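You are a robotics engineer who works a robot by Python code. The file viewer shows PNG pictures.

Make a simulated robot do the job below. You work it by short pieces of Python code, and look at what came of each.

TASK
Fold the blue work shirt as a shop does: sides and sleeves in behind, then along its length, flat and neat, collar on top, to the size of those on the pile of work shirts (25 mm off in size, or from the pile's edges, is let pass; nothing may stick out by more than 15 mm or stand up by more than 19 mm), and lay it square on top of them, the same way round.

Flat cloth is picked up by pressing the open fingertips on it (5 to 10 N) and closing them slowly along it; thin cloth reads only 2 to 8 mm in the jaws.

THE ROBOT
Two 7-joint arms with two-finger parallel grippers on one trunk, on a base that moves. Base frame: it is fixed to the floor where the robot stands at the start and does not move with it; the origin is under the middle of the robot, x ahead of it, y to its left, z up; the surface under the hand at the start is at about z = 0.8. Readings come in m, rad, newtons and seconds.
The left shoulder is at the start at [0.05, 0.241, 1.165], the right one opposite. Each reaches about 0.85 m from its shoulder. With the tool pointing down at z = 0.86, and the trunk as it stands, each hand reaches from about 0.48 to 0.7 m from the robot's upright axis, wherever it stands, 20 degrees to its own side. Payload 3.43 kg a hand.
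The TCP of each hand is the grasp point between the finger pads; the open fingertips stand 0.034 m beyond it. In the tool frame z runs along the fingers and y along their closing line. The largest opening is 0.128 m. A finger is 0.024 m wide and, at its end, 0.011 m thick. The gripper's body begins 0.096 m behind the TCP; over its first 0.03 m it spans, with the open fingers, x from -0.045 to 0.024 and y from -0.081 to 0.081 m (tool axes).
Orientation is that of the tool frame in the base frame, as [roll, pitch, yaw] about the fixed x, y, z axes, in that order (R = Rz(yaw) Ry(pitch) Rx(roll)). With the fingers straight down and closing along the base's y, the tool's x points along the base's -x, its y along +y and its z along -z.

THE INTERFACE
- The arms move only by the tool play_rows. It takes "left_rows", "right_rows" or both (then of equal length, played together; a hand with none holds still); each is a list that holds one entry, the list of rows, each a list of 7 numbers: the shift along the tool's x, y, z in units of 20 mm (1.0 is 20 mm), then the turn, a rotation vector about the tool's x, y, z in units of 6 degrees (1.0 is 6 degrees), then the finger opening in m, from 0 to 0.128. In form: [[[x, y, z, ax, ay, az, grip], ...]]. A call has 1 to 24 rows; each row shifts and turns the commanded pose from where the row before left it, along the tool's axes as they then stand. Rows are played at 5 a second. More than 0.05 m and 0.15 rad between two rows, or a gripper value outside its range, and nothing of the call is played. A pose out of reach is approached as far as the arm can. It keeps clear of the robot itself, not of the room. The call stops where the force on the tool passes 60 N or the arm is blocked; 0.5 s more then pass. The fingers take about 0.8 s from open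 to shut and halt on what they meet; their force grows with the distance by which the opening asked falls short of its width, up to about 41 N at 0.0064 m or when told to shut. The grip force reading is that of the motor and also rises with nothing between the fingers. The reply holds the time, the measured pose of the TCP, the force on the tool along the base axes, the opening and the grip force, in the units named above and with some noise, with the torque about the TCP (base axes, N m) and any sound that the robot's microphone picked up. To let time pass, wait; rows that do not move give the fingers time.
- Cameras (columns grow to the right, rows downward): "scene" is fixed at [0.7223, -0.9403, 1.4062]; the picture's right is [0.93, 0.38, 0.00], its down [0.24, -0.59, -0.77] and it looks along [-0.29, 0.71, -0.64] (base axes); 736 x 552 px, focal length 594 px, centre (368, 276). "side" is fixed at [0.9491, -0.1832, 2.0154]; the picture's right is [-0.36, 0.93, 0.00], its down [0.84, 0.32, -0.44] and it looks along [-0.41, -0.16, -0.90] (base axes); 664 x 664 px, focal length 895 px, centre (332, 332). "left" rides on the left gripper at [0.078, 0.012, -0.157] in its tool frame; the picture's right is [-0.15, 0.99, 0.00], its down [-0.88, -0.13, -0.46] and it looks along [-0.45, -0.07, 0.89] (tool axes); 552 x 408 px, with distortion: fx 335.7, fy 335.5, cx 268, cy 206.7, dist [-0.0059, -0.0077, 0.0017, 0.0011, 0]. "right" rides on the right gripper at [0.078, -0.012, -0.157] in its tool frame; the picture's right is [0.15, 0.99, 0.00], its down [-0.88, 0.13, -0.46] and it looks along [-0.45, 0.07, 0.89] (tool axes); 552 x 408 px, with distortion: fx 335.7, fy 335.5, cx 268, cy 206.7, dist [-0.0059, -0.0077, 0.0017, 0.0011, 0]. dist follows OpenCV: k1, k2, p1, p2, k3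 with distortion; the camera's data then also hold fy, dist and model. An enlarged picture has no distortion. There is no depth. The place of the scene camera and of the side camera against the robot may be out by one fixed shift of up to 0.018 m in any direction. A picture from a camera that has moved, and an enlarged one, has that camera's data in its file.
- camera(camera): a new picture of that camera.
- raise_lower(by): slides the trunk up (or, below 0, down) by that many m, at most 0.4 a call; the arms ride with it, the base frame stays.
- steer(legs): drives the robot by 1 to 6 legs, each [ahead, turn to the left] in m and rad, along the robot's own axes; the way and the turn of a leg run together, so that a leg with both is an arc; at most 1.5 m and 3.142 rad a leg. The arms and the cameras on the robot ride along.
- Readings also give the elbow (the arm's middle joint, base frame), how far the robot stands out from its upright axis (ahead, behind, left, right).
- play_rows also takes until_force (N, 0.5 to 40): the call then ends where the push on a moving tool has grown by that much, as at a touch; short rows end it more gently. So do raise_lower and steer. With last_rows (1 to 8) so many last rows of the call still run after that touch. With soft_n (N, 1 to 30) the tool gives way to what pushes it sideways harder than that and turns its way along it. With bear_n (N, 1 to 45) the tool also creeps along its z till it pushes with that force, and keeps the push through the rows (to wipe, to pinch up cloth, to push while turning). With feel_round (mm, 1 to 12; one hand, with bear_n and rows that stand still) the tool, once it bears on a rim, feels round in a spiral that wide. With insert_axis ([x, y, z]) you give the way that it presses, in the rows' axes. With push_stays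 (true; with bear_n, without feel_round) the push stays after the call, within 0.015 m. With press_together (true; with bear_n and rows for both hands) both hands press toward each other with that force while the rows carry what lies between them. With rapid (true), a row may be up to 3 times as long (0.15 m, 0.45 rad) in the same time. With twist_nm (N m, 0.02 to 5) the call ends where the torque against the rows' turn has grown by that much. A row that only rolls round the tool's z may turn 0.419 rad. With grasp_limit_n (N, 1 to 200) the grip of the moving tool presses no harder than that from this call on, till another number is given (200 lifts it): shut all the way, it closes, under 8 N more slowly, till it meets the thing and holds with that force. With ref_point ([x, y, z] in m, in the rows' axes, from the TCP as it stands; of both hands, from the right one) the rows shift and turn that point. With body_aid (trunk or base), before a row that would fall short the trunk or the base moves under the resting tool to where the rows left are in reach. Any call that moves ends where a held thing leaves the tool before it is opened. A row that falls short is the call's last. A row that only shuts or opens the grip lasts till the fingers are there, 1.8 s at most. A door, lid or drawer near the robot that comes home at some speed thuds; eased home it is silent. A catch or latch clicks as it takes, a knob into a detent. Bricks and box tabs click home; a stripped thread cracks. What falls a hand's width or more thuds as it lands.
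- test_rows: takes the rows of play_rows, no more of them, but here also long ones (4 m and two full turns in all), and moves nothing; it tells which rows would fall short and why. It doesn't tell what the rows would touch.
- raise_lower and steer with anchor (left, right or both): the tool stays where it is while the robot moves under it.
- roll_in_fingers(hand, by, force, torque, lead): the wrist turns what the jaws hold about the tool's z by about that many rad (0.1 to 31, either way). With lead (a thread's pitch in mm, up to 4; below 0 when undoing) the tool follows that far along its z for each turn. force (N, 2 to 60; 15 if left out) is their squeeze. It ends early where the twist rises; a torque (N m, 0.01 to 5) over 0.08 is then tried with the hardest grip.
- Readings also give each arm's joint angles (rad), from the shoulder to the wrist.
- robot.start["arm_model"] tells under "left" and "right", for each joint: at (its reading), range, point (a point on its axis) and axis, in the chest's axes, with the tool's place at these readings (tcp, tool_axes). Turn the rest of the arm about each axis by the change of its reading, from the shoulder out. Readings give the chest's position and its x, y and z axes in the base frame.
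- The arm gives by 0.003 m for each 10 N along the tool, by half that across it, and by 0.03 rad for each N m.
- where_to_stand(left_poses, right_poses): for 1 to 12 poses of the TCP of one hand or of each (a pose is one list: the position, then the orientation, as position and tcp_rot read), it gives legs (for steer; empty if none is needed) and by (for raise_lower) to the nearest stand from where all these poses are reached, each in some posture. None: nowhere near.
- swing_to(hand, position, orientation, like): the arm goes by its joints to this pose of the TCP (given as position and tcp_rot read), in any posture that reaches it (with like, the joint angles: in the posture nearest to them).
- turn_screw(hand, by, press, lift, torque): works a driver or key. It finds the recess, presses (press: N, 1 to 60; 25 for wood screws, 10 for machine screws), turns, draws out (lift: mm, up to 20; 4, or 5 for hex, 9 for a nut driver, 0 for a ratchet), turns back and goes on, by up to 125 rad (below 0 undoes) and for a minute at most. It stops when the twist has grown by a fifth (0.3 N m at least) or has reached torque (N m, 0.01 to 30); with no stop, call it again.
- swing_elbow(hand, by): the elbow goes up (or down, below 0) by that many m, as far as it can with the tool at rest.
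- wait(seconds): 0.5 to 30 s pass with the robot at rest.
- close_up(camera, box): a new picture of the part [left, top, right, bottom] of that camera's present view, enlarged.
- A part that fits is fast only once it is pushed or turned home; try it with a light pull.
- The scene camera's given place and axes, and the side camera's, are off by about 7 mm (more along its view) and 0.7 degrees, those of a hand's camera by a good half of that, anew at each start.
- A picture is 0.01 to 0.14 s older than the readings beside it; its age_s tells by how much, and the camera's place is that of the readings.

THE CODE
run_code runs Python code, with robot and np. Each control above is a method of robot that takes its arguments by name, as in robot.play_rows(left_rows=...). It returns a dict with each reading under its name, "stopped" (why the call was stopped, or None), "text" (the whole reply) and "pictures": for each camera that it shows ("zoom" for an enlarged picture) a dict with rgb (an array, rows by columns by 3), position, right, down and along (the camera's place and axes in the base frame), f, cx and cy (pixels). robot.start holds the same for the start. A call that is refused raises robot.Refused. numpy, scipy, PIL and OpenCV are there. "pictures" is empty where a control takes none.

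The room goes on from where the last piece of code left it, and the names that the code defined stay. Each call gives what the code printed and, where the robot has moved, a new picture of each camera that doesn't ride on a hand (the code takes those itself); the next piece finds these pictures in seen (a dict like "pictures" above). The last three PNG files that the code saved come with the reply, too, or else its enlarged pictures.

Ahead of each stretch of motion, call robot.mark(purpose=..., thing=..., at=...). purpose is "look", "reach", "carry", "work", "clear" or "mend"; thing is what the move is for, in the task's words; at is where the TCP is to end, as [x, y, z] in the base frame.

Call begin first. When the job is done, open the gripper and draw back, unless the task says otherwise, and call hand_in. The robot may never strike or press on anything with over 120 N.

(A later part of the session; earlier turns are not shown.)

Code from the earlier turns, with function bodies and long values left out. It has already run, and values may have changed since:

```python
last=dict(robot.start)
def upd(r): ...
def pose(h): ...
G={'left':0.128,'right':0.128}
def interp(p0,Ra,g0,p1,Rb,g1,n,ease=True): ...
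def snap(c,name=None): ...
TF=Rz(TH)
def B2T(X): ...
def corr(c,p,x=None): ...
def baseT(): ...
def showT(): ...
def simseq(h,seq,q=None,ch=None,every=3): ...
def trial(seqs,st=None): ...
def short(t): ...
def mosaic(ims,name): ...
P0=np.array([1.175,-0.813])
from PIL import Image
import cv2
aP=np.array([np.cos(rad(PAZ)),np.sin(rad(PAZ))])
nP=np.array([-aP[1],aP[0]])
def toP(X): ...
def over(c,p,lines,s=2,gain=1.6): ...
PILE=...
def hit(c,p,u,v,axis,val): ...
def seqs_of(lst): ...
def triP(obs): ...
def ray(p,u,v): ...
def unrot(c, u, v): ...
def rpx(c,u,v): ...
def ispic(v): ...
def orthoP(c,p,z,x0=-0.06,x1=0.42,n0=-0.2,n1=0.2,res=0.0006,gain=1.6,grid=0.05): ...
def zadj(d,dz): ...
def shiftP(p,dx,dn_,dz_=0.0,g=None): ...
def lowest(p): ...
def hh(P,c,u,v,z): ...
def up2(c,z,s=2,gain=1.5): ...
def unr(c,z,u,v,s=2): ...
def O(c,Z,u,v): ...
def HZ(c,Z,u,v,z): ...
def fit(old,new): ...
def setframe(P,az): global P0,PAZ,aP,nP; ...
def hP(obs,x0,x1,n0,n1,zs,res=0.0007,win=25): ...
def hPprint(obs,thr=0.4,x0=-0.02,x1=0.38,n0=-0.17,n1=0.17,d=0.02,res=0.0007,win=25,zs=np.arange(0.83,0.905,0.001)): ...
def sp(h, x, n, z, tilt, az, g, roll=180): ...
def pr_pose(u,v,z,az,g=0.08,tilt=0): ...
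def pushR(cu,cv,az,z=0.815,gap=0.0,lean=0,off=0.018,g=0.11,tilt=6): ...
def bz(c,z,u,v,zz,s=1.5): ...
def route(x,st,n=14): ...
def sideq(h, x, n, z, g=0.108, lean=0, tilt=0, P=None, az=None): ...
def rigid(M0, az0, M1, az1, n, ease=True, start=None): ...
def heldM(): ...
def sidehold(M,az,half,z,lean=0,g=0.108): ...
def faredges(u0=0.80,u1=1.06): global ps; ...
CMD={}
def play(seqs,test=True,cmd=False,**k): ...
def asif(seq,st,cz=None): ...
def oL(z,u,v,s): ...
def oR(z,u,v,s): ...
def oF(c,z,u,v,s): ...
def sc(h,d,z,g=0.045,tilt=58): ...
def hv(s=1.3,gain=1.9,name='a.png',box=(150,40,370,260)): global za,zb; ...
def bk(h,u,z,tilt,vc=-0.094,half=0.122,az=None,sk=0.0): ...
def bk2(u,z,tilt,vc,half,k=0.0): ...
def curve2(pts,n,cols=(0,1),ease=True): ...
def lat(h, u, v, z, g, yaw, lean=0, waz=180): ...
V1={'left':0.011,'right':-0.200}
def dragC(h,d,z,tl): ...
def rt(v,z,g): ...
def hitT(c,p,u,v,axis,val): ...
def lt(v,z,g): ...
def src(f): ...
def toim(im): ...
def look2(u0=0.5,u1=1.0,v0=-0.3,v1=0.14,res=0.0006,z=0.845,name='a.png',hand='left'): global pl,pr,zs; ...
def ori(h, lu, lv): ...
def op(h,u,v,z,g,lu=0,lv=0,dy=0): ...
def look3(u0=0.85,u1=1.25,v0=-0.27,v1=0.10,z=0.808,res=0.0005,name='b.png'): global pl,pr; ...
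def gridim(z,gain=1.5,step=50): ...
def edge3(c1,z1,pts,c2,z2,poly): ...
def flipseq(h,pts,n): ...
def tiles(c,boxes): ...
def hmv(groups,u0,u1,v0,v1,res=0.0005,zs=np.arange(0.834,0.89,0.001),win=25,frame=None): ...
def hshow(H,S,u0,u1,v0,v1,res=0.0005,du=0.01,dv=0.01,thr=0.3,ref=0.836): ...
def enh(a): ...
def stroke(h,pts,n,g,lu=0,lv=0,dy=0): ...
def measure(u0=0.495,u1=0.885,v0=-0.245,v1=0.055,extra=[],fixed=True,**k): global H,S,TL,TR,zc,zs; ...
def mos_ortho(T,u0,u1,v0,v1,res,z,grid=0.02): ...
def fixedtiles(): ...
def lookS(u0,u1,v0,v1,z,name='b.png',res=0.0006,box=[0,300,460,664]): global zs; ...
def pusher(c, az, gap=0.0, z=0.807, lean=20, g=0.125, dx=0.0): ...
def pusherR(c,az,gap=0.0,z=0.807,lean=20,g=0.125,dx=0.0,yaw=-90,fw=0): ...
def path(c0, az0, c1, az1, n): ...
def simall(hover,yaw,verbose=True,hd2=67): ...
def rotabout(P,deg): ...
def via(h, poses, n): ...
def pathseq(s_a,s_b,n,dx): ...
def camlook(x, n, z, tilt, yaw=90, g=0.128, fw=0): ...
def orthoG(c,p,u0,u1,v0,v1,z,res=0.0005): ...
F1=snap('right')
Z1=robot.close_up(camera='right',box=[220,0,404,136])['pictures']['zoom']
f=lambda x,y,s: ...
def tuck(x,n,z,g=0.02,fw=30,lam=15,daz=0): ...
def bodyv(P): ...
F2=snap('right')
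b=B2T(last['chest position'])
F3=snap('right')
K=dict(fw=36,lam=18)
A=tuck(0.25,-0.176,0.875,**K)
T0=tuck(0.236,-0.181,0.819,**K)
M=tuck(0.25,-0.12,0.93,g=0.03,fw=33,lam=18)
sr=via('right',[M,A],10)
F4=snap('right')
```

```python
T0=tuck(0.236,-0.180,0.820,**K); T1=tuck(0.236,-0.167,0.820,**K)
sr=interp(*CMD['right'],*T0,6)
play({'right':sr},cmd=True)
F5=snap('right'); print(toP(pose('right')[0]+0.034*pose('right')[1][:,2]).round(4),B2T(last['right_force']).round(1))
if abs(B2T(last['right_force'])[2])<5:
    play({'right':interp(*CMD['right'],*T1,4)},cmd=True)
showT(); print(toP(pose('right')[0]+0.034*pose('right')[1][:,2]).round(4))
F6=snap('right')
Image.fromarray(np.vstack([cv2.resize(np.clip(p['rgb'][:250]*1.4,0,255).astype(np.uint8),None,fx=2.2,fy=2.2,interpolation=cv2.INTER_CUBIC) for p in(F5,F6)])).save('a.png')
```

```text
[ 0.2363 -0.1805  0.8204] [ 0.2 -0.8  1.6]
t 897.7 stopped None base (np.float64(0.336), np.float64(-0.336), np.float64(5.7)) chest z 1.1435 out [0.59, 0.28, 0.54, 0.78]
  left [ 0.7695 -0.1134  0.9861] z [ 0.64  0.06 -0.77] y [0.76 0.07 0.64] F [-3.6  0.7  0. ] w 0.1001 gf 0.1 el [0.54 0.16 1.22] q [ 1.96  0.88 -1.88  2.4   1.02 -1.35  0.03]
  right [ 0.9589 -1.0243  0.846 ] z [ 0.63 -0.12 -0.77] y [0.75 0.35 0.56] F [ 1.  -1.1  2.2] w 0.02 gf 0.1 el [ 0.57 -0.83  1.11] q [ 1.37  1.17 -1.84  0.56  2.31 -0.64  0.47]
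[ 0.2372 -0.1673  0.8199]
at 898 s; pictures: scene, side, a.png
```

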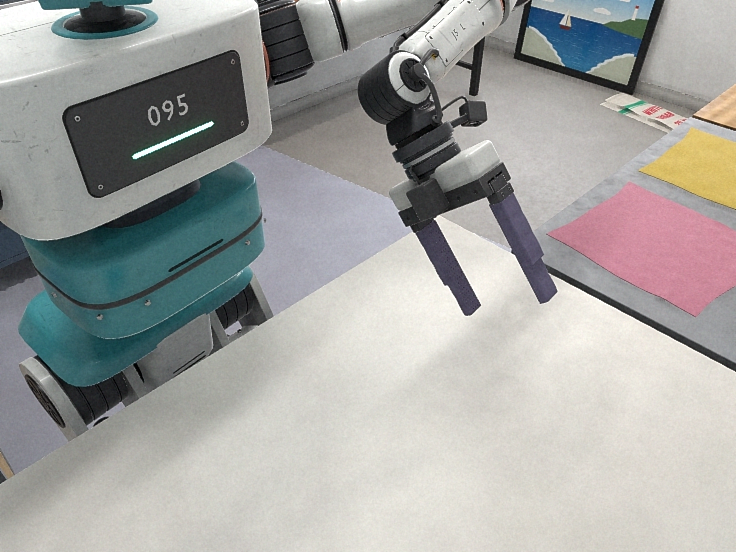

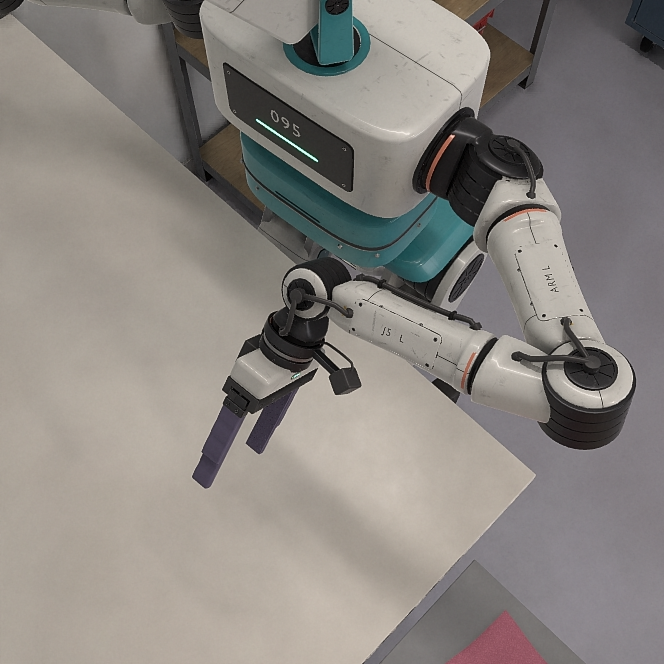

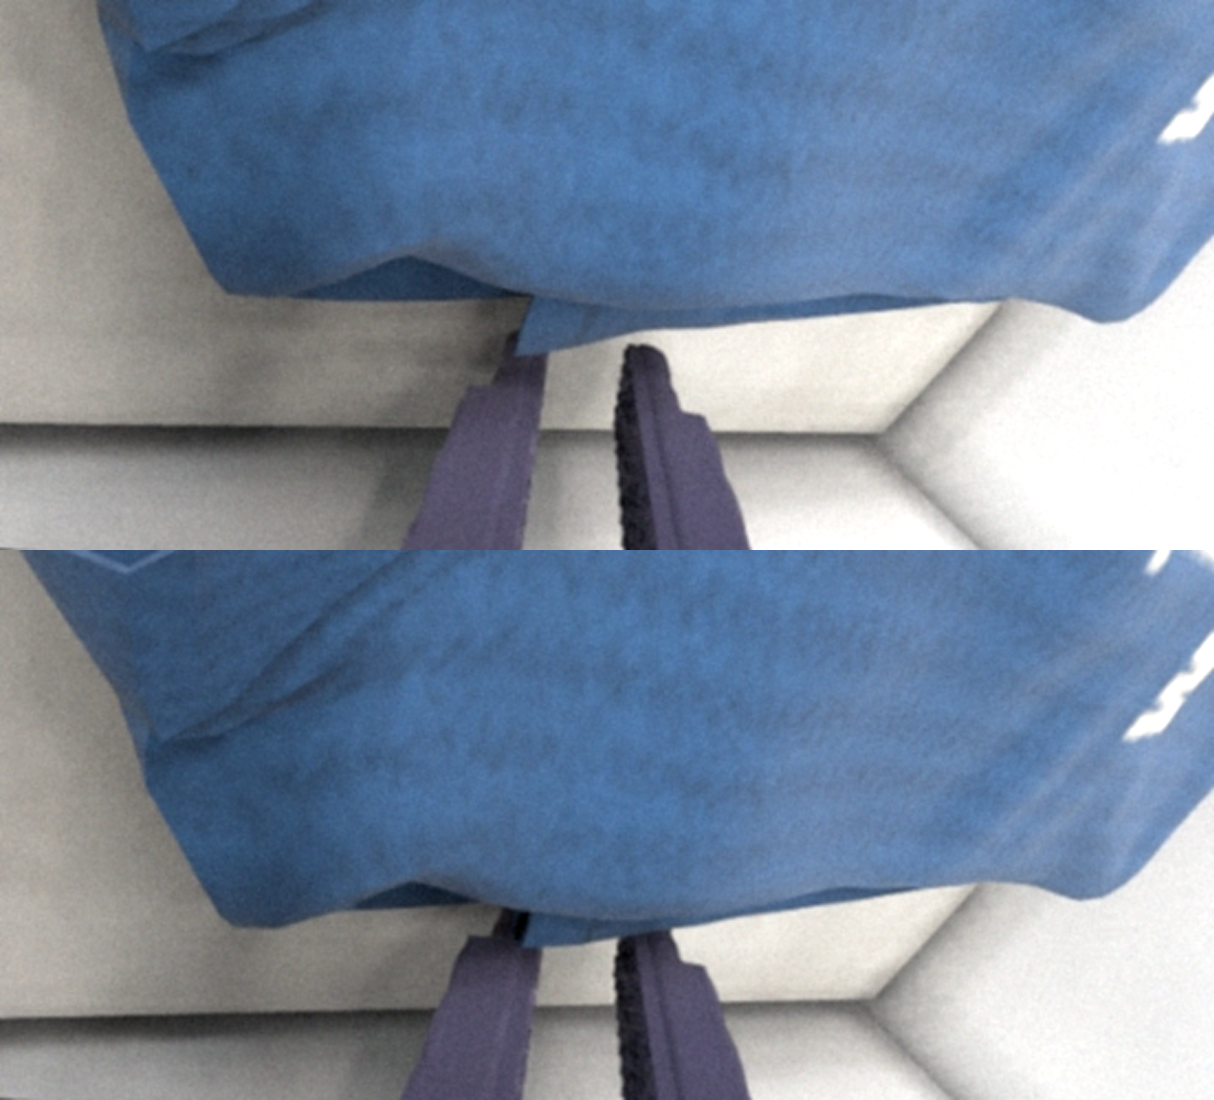

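```python
for nm,a_,b_,z in[('hem',(517,355),(522,397),0.838),('notch',(412,256),(420,330),0.853),('shoulder',(228,293),(228,370),0.845),('slab',(460,300),(460,356),0.83),('W',(1163,140),(1126,188),0.86),('far',(1115,322),(1090,349),0.862)]:
    print(nm,hit('right',F5,*f(*a_,2.2),2,z),hit('right',F6,*f(*b_,2.2),2,z))
def oP(p,z,x0=0.10,x1=0.37,n0=-0.18,n1=-0.07,res=0.0003): return orthoP('right',p,z,x0,x1,n0,n1,res,1.6,0.01)
mosaic([oP(F4,0.838),oP(F5,0.838),oP(F6,0.838)],'a.png')
```

```text
hem [ 0.274 -0.156  0.838] [ 0.271 -0.156  0.838]
notch [ 0.31  -0.122  0.853] [ 0.308 -0.122  0.853]
shoulder [ 0.333 -0.133  0.845] [ 0.335 -0.133  0.845]
slab [ 0.286 -0.147  0.83 ] [ 0.284 -0.148  0.83 ]
W [ 0.102 -0.083  0.86 ] [ 0.104 -0.084  0.86 ]
far [ 0.011 -0.15   0.862] [ 0.015 -0.15   0.862]
at 898 s; pictures: a.png
```

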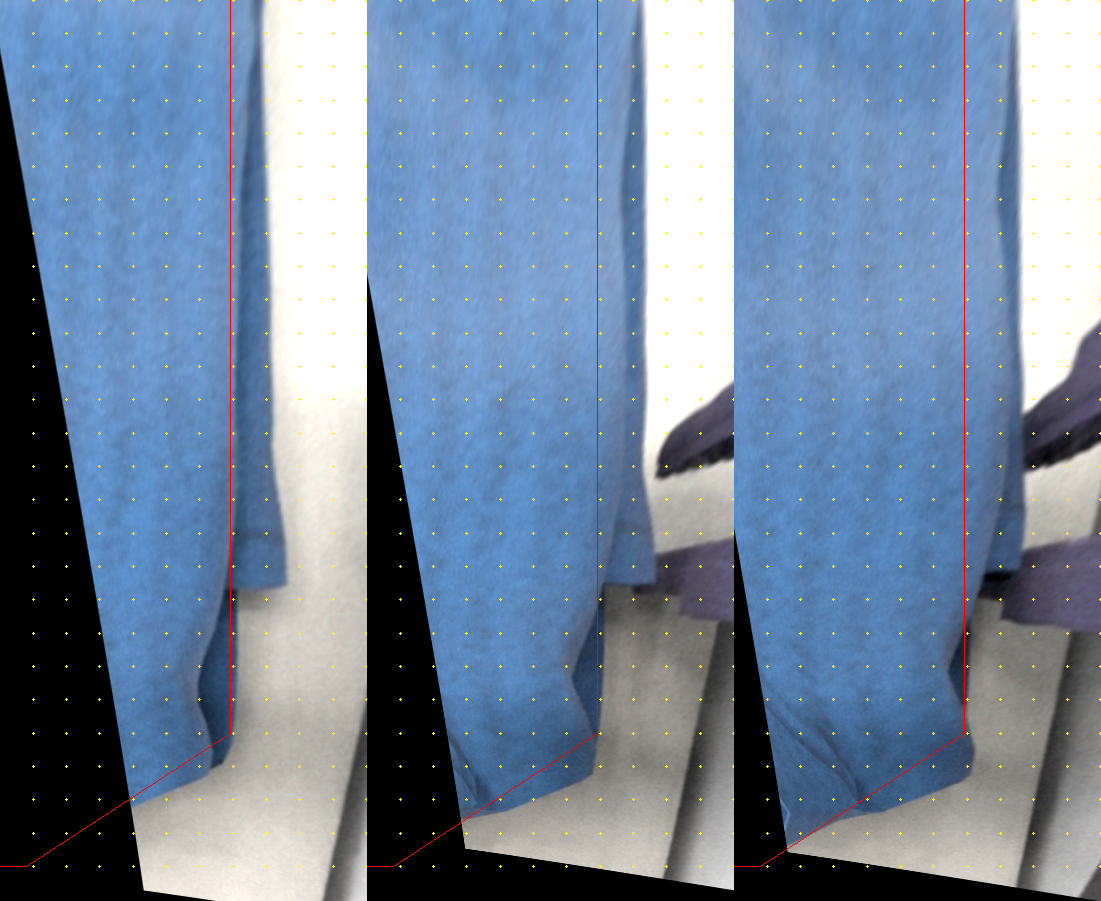

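```python
T2=tuck(0.236,-0.158,0.820,**K)
play({'right':interp(*CMD['right'],*T2,4)},cmd=True)
showT(); print(toP(pose('right')[0]+0.034*pose('right')[1][:,2]).round(4))
F7=snap('right')
Image.fromarray(np.vstack([cv2.resize(np.clip(p['rgb'][:250]*1.4,0,255).astype(np.uint8),None,fx=2.2,fy=2.2,interpolation=cv2.INTER_CUBIC) for p in(F6,F7)])).save('a.png')
mosaic([oP(F5,0.85),oP(F6,0.85),oP(F7,0.85)],'b.png')
```

```text
t 898.8 stopped None base (np.float64(0.336), np.float64(-0.336), np.float64(5.7)) chest z 1.1435 out [0.59, 0.28, 0.54, 0.77]
  left [ 0.7696 -0.1135  0.9861] z [ 0.64  0.06 -0.77] y [0.76 0.07 0.64] F [-3.2  0.5 -0.1] w 0.1001 gf 0.1 el [0.54 0.16 1.22] q [ 1.96  0.88 -1.88  2.4   1.02 -1.35  0.03]
  right [ 0.9573 -1.0161  0.8469] z [ 0.63 -0.12 -0.77] y [0.75 0.36 0.56] F [ 0.7 -2.4  2.7] w 0.0202 gf 0.0 el [ 0.56 -0.84  1.12] q [ 1.41  1.2  -1.87  0.66  2.24 -0.6   0.55]
[ 0.237  -0.1589  0.8208]
at 899 s; pictures: scene, side, a.png, b.png
```

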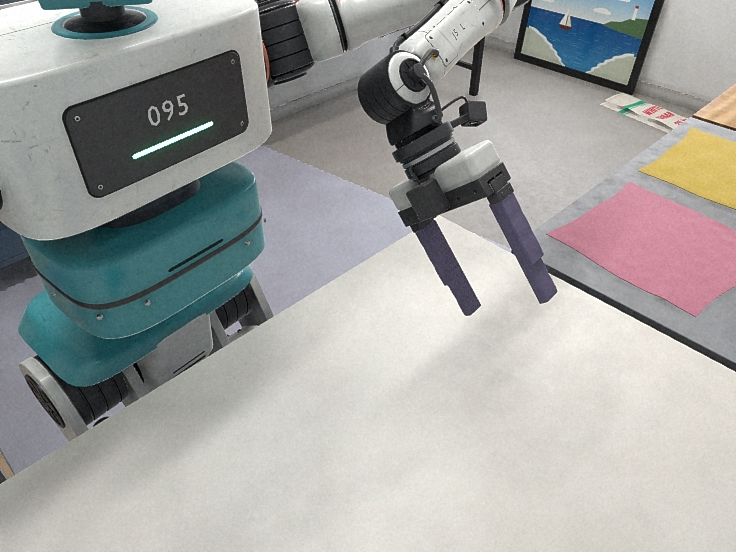

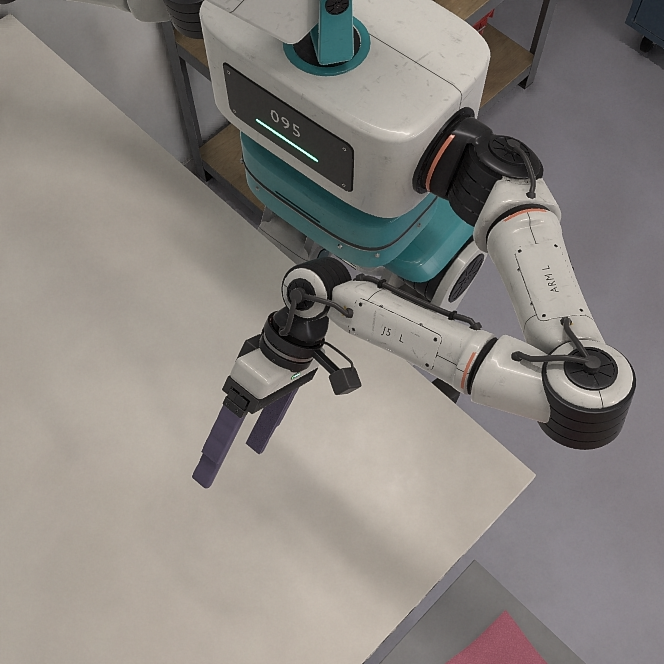

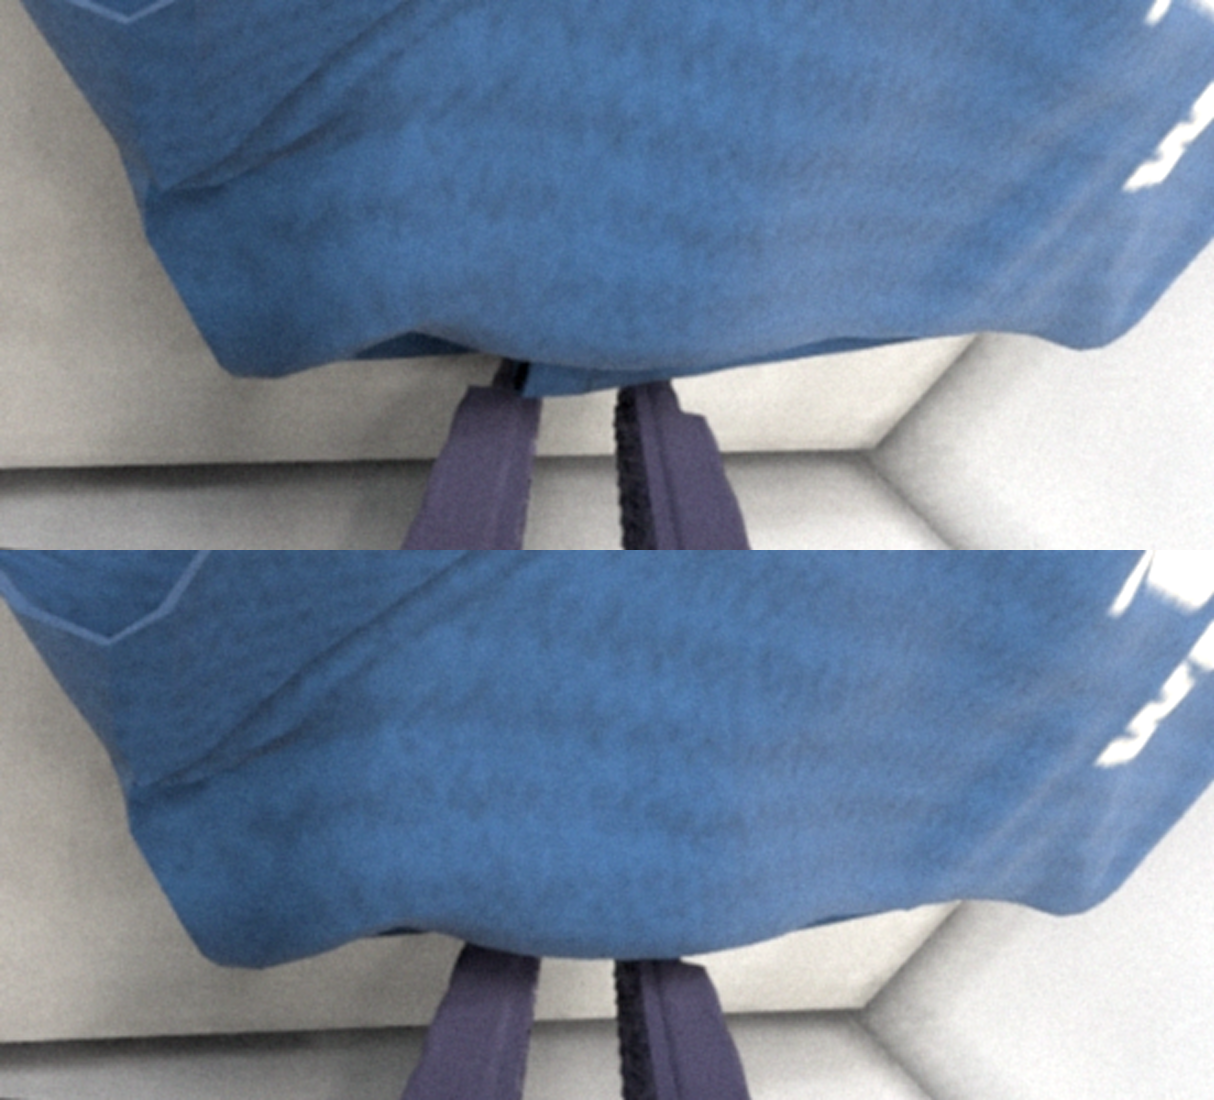

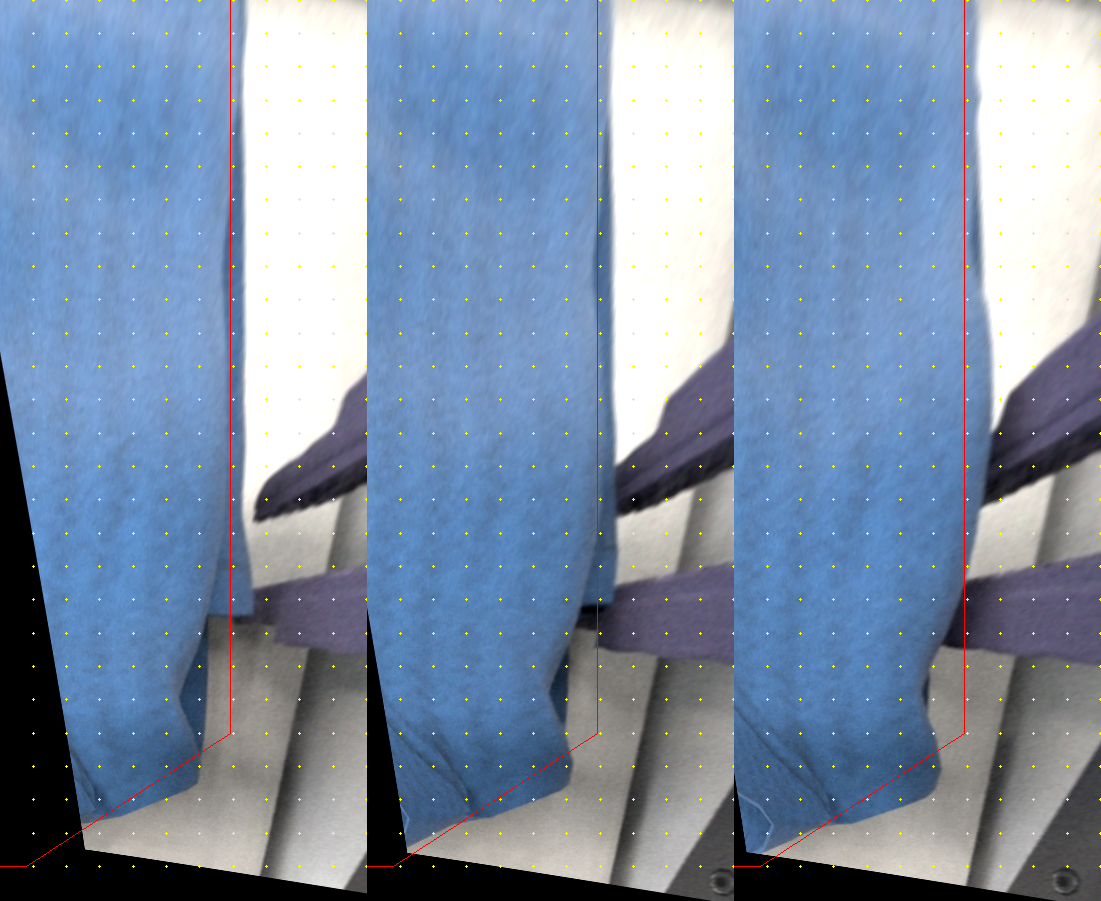

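```python
B0=tuck(0.238,-0.174,0.826,**K)
sr=via('right',[B0,A],9)
robot.mark(purpose='clear',thing='right hem corner of the blue work shirt',at=list(np.round(A[0],3)))
play({'right':sr},cmd=True)
print(toP(pose('right')[0]+0.034*pose('right')[1][:,2]).round(4))
F8=snap('right')
Image.fromarray(np.vstack([cv2.resize(np.clip(p['rgb'][:200]*1.4,0,255).astype(np.uint8),None,fx=2.2,fy=2.2,interpolation=cv2.INTER_CUBIC) for p in(F4,F8)])).save('a.png')
mosaic([oP(F4,0.838),oP(F8,0.838),oP(F4,0.855),oP(F8,0.855)],'b.png')
```

```text
[ 0.2506 -0.1759  0.8757]
at 901 s; pictures: scene, side, a.png, b.png
```

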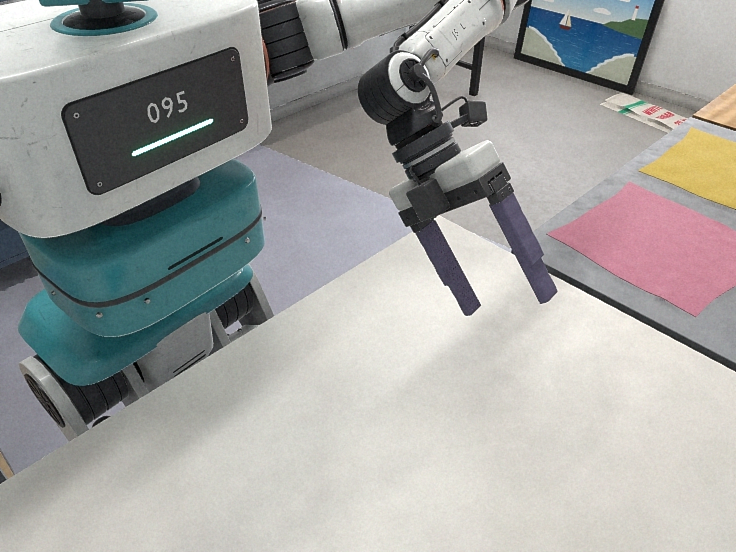

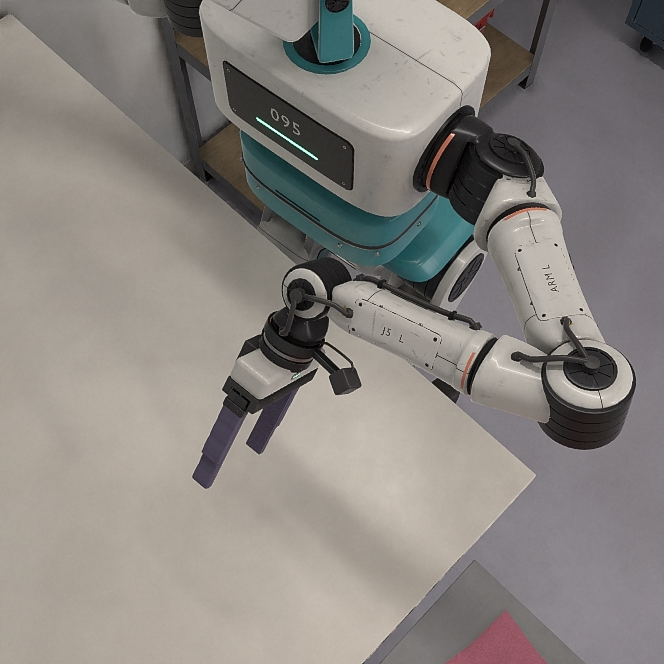

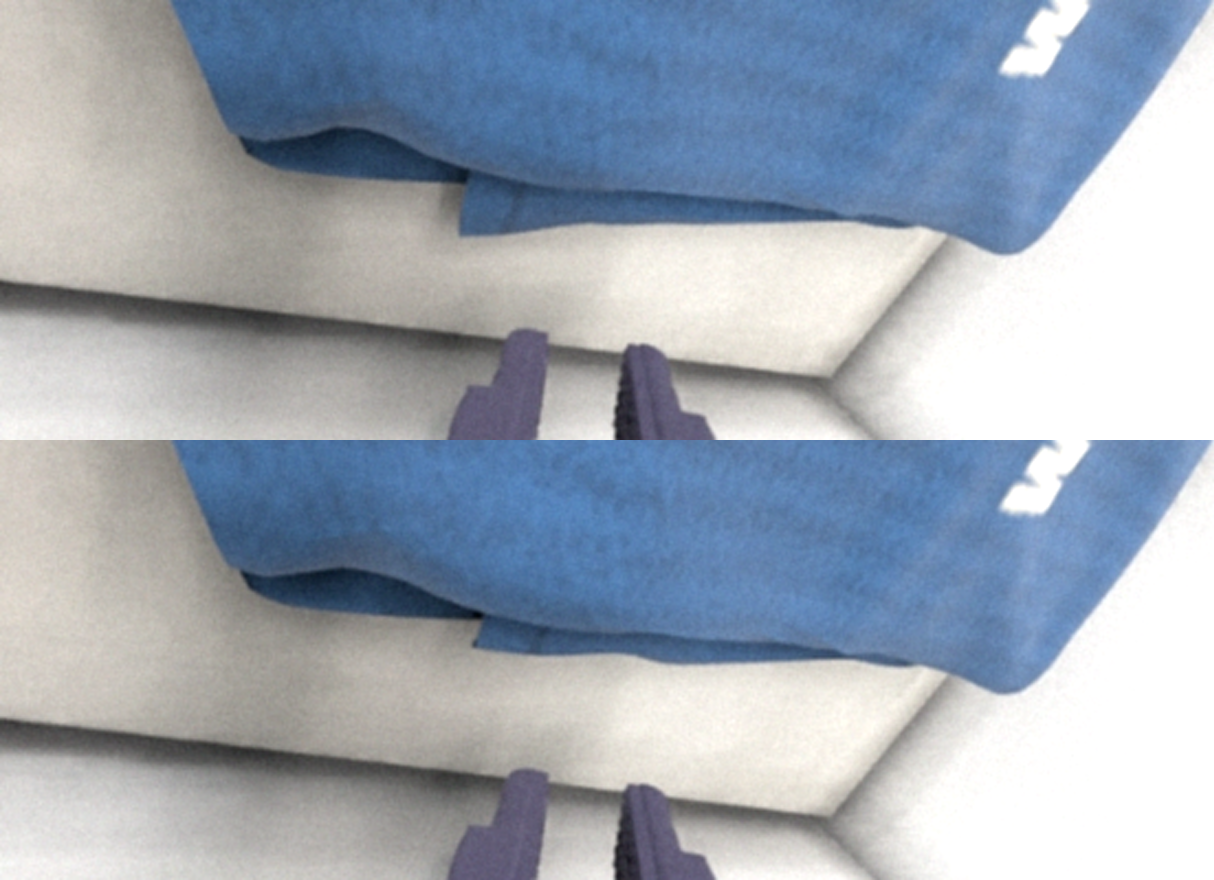

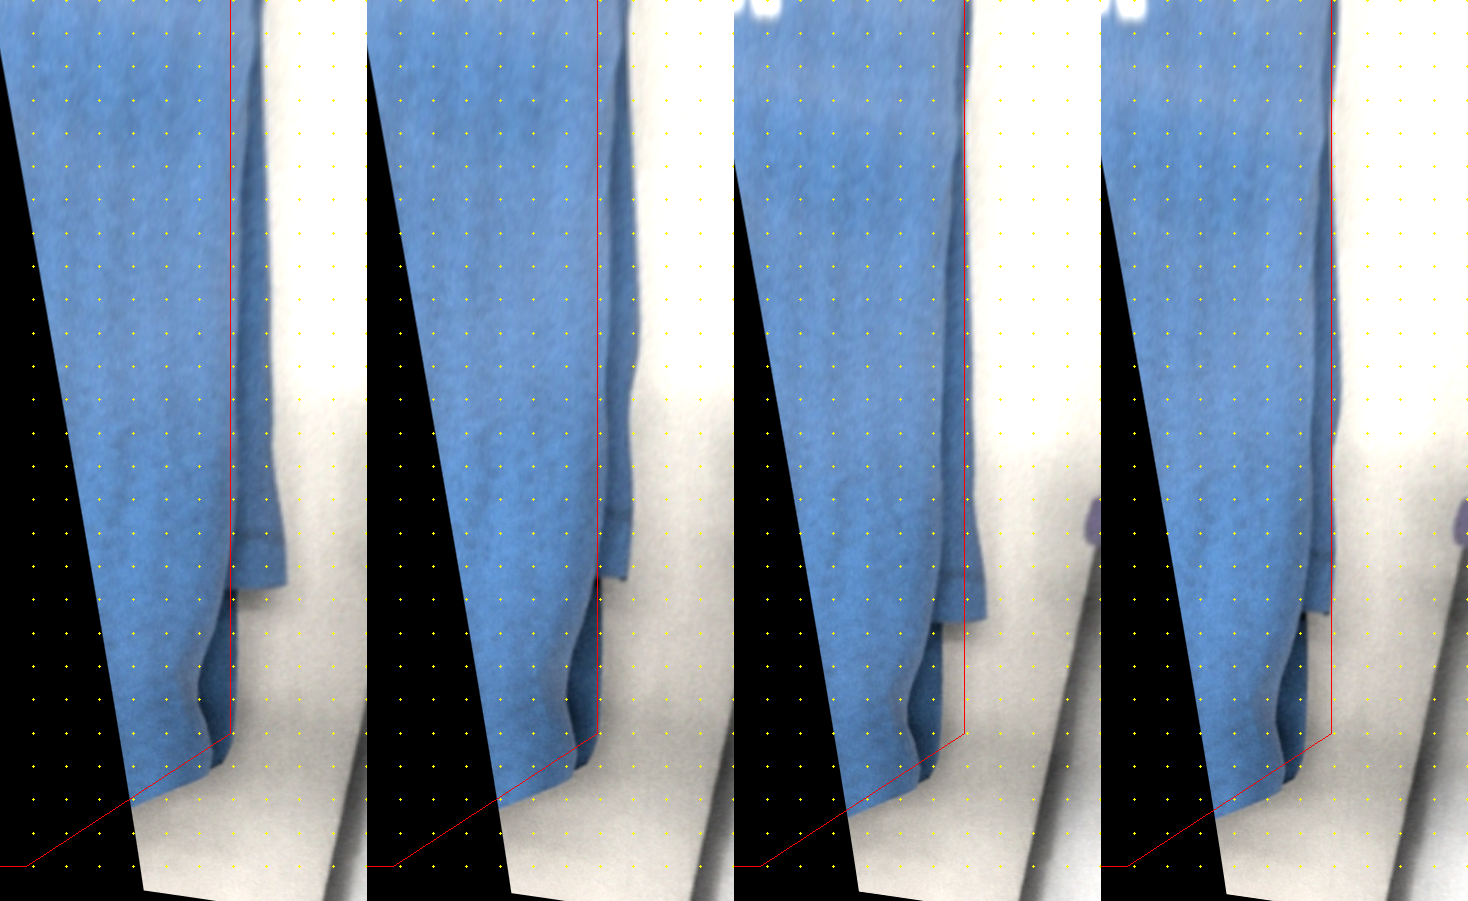

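```python
W1=camlook(0.25,0.045,1.21,-7,yaw=-90,fw=14); W2=camlook(0.33,0.25,1.20,14,yaw=-90,fw=22)
M=tuck(0.26,-0.13,0.95,g=0.06,fw=30,lam=14)
sr=via('right',[M,W1],12)
print(short(trial({'right':sr+interp(*W1,*W2,10)})), B2T(W1[0]).round(3),B2T(W2[0]).round(3))
robot.mark(purpose='clear',thing='folded blue work shirt on the pile',at=list(np.round(W2[0],3)))
play({'right':sr},cmd=True)
V1=snap('right')
BX=[[x,y,x+138,y+102] for x in(60,170,280,390) for y in(0,85,170)]
G1=tiles('right',BX)
Image.fromarray(over('right',V1,[PILE])).save('a.png')
mosaic([orthoP('right',V1,0.83),orthoP('right',V1,0.856)],'b.png')
```

```text
right hand would fall short: row 10, 11, 12 (row 10: the arm is stretched; short by 0.004 m and 0.017 rad; another posture of the arm reaches the last pose) [ 0.984 -0.87   1.052] [ 0.883 -0.739  1.081]
right hand would fall short: row 11, 12 (row 11: joint 4 at its end (1 is at the shoulder); short by 0.02 m and 0.07 rad; no clear posture reaches the last pose from here; it does with the base 0.1 m ahead and 0.0 to the left; it does with the tool turned by [-0.087, -0.506, -0.07] rad about the base axes; with body_aid the robot looks for a place from which the rows are in reach)
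Traceback (most recent call last):
  File "code393", line 6, in <module>
    play({'right':sr},cmd=True)
    ~~~~^^^^^^^^^^^^^^^^^^^^^^^
  File "code242", line 6, in play
    if not t.startswith('every'): print(t); raise Exception('short')
                                            ^^^^^^^^^^^^^^^^^^^^^^^^
Exception: short
at 901 s; pictures: scene, side
```

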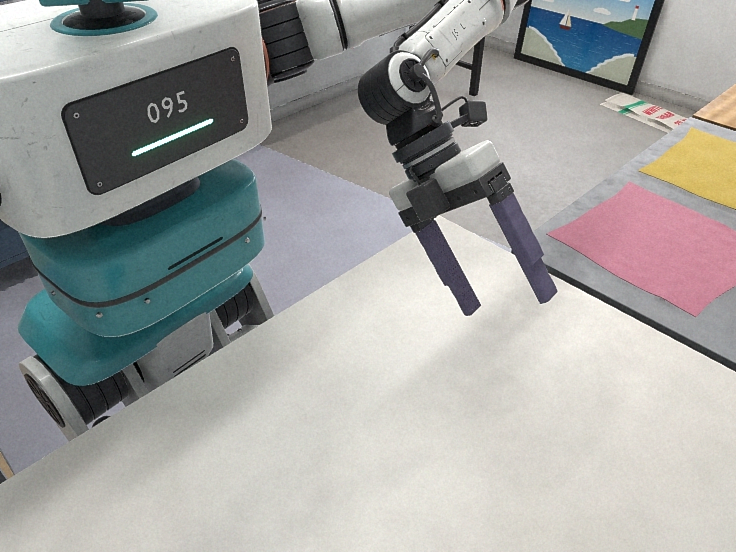

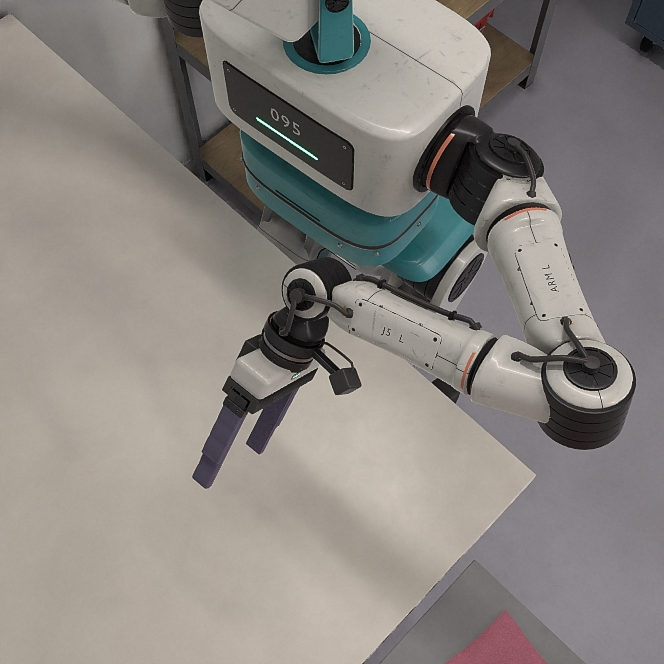

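```python
W1=camlook(0.30,0.06,1.19,-4,yaw=-90,fw=22); W2=camlook(0.35,0.25,1.20,14,yaw=-90,fw=25)
sr=via('right',[M,W1],12)
print(short(trial({'right':sr+interp(*W1,*W2,10)})), B2T(W1[0]).round(3),B2T(W2[0]).round(3))
play({'right':sr},cmd=True)
V1=snap('right')
BX=[[x,y,x+138,y+102] for x in(90,200,310,414) for y in(0,85,170)]
G1=tiles('right',BX)
Image.fromarray(over('right',V1,[PILE])).save('a.png')
mosaic([orthoP('right',V1,0.83),orthoP('right',V1,0.856)],'b.png')
```

```text
every row is in reach [ 0.954 -0.87   1.044] [ 0.869 -0.742  1.084]
at 904 s; pictures: scene, side, a.png, b.png
```

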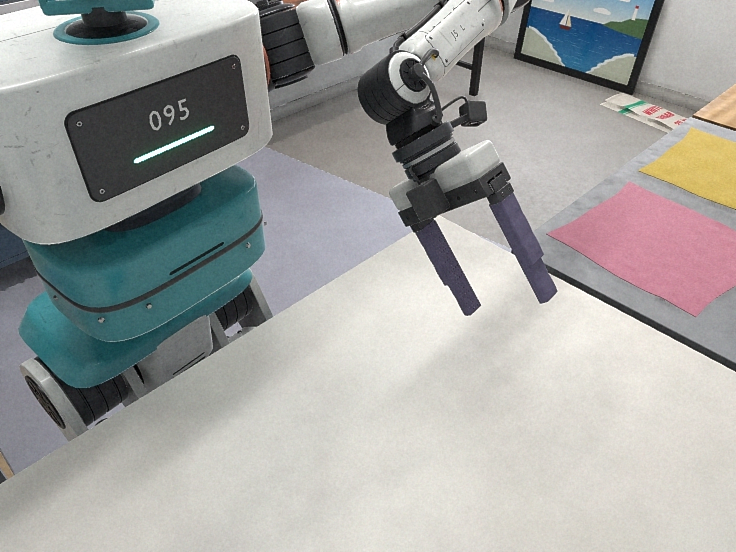

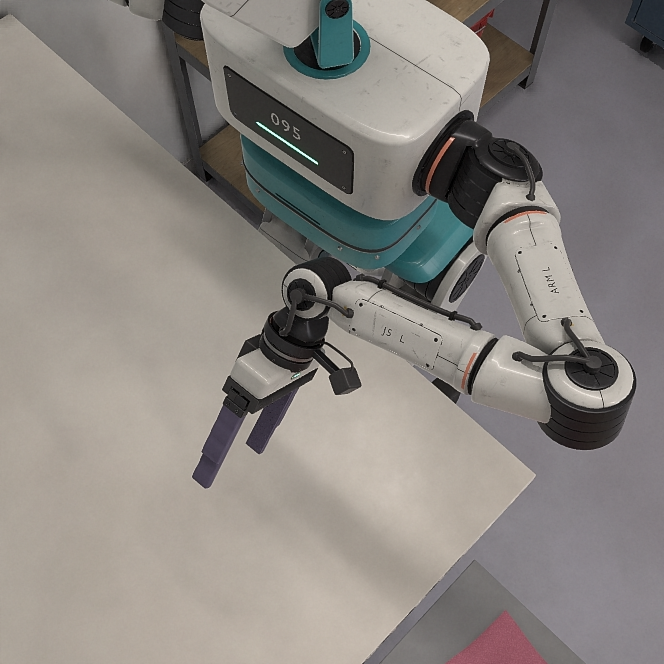

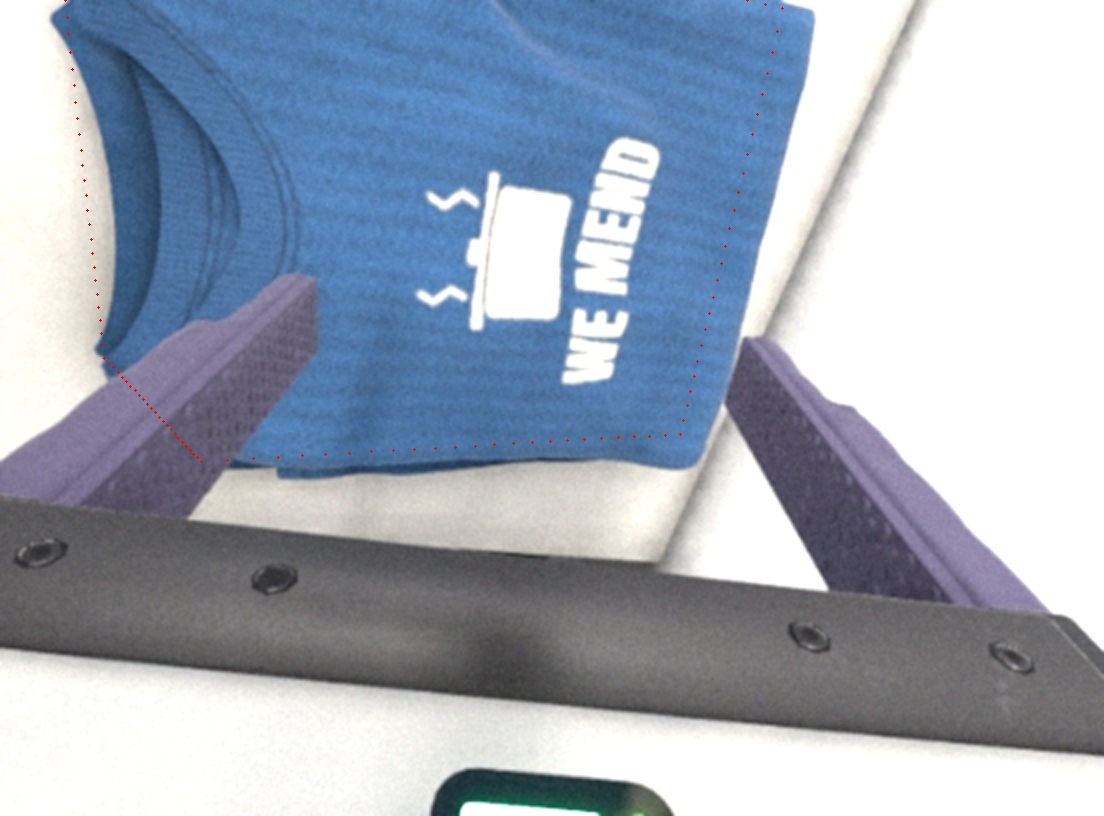

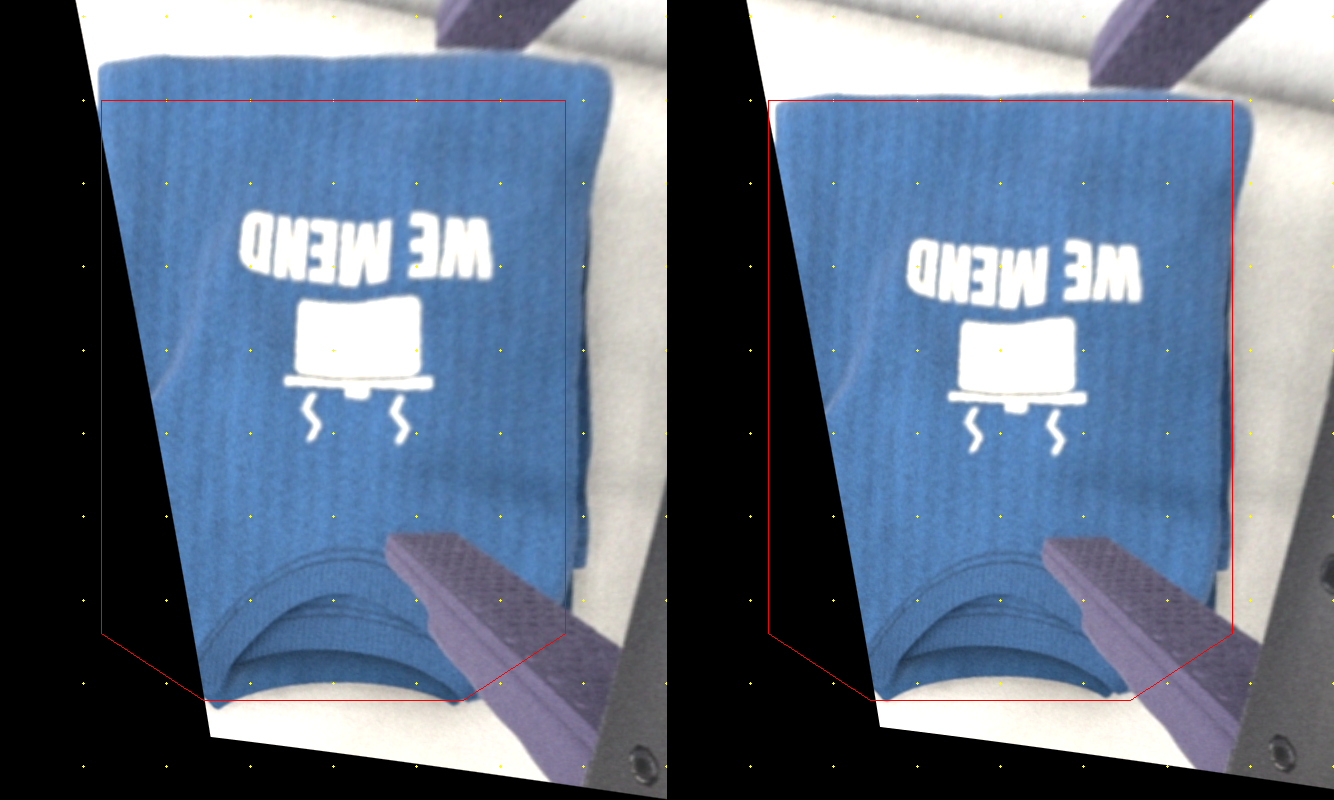

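```python
play({'right':interp(*CMD['right'],*W2,9)},cmd=True)
showT()
V2=snap('right')
G2=tiles('right',[[x,y,x+138,y+102] for x in(90,200,310) for y in(0,85,170)])
Image.fromarray(over('right',V2,[PILE])).save('a.png')
mosaic([orthoP('right',V2,0.81),orthoP('right',V2,0.856)],'b.png')
def fr(U,V):
    q=P0[None,None]+U[...,None]*aP+V[...,None]*nP
    return np.concatenate([q,0*U[...,None]],-1)@TF.T
Hm,Sm=hmv([G1,G2,[('right',F1),('right',Z1)]],-0.37,0.01,-0.16,0.16,res=0.0008,zs=np.arange(0.828,0.885,0.001),win=25,frame=fr)
hshow(Hm,Sm,-0.37,0.01,-0.16,0.16,res=0.0008,du=0.02,dv=0.02,thr=0.25)
```

```text
t 906.2 stopped None base (np.float64(0.336), np.float64(-0.336), np.float64(5.7)) chest z 1.1386 out [0.57, 0.28, 0.54, 0.6]
  left [ 0.7695 -0.1136  0.9861] z [ 0.64  0.06 -0.77] y [0.76 0.07 0.64] F [-3.   2.4 -0.8] w 0.1001 gf 0.1 el [0.53 0.16 1.21] q [ 1.97  0.89 -1.87  2.39  1.04 -1.36  0.02]
  right [ 0.8682 -0.743   1.0845] z [ 0.46 -0.15 -0.88] y [0.88 0.2  0.42] F [ 0.2 -1.4  1.2] w 0.128 gf 0.0 el [ 0.52 -0.85  1.2 ] q [ 2.27  1.32 -1.89  1.82  1.44 -1.56  1.95]
       150  130  110   90   70   50   30   10  -10  -30  -50  -70  -90 -110 -130 -150
0.000    .    .    8   25   23   23   21   19   18   21   23   25   25    .    .    .
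-0.020    .   30   30   26   24   23   19   15   15   20   26   27   27   29   30    .
-0.040    .   29   26   22   21   20   15   13   14   20   26   24   26   27   30    .
-0.060    .   29   25   20   19   18   15   14   15   23   25   23   25   27   30    .
-0.080    .    .   41   21   20   20   18   16   16   24   25   23   27   28    .    .
-0.100    .   26   42   22   25    .    .    .    .   25   46    .   28   27   24    .
-0.120    .   27   25   22   30   28    .    .    .   27    .    .   28   27    .    .
-0.140    .   32   23   23   32   30   25    .    .    .   29   29   28   27    .    .
-0.160    .   30   24   25   33   32   28    .    .    .   30   28   27   26    .    .
-0.180    .   28   26   32   32   33   31    .    .    .   31   26   22   23   23    .
-0.200    .   28   30   31   29   33   32   31   31   32   30   25   22   23    .    .
-0.220    .   23   33   30   28   30   28   27   28   28   24   22   22   26    .    .
-0.240    .   23   32   31   27   26   24   24   25   23   21   24   25   29   -5   -8
-0.260    .   33   33   28   25   22   20   20   21   21   21   23   27   31    .    .
-0.280    .   24   33   27   22   18   18   18   20   21   20   20   25   25    .    .
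-0.300    .   30   28   25   21   17   16    8    8   18   19   18   19    .    .    .
-0.320    .   26   24   24   22   17   19    6    7    9   15   16   18   22    .    .
-0.340    .    .    .    .   21   -1    0    .    .    .   37   15   20   21    .    .
-0.360    .    .    .    .    .    .    .    .    .    .    .    .    .    .    .    .
at 906 s; pictures: scene, side, a.png, b.png
```

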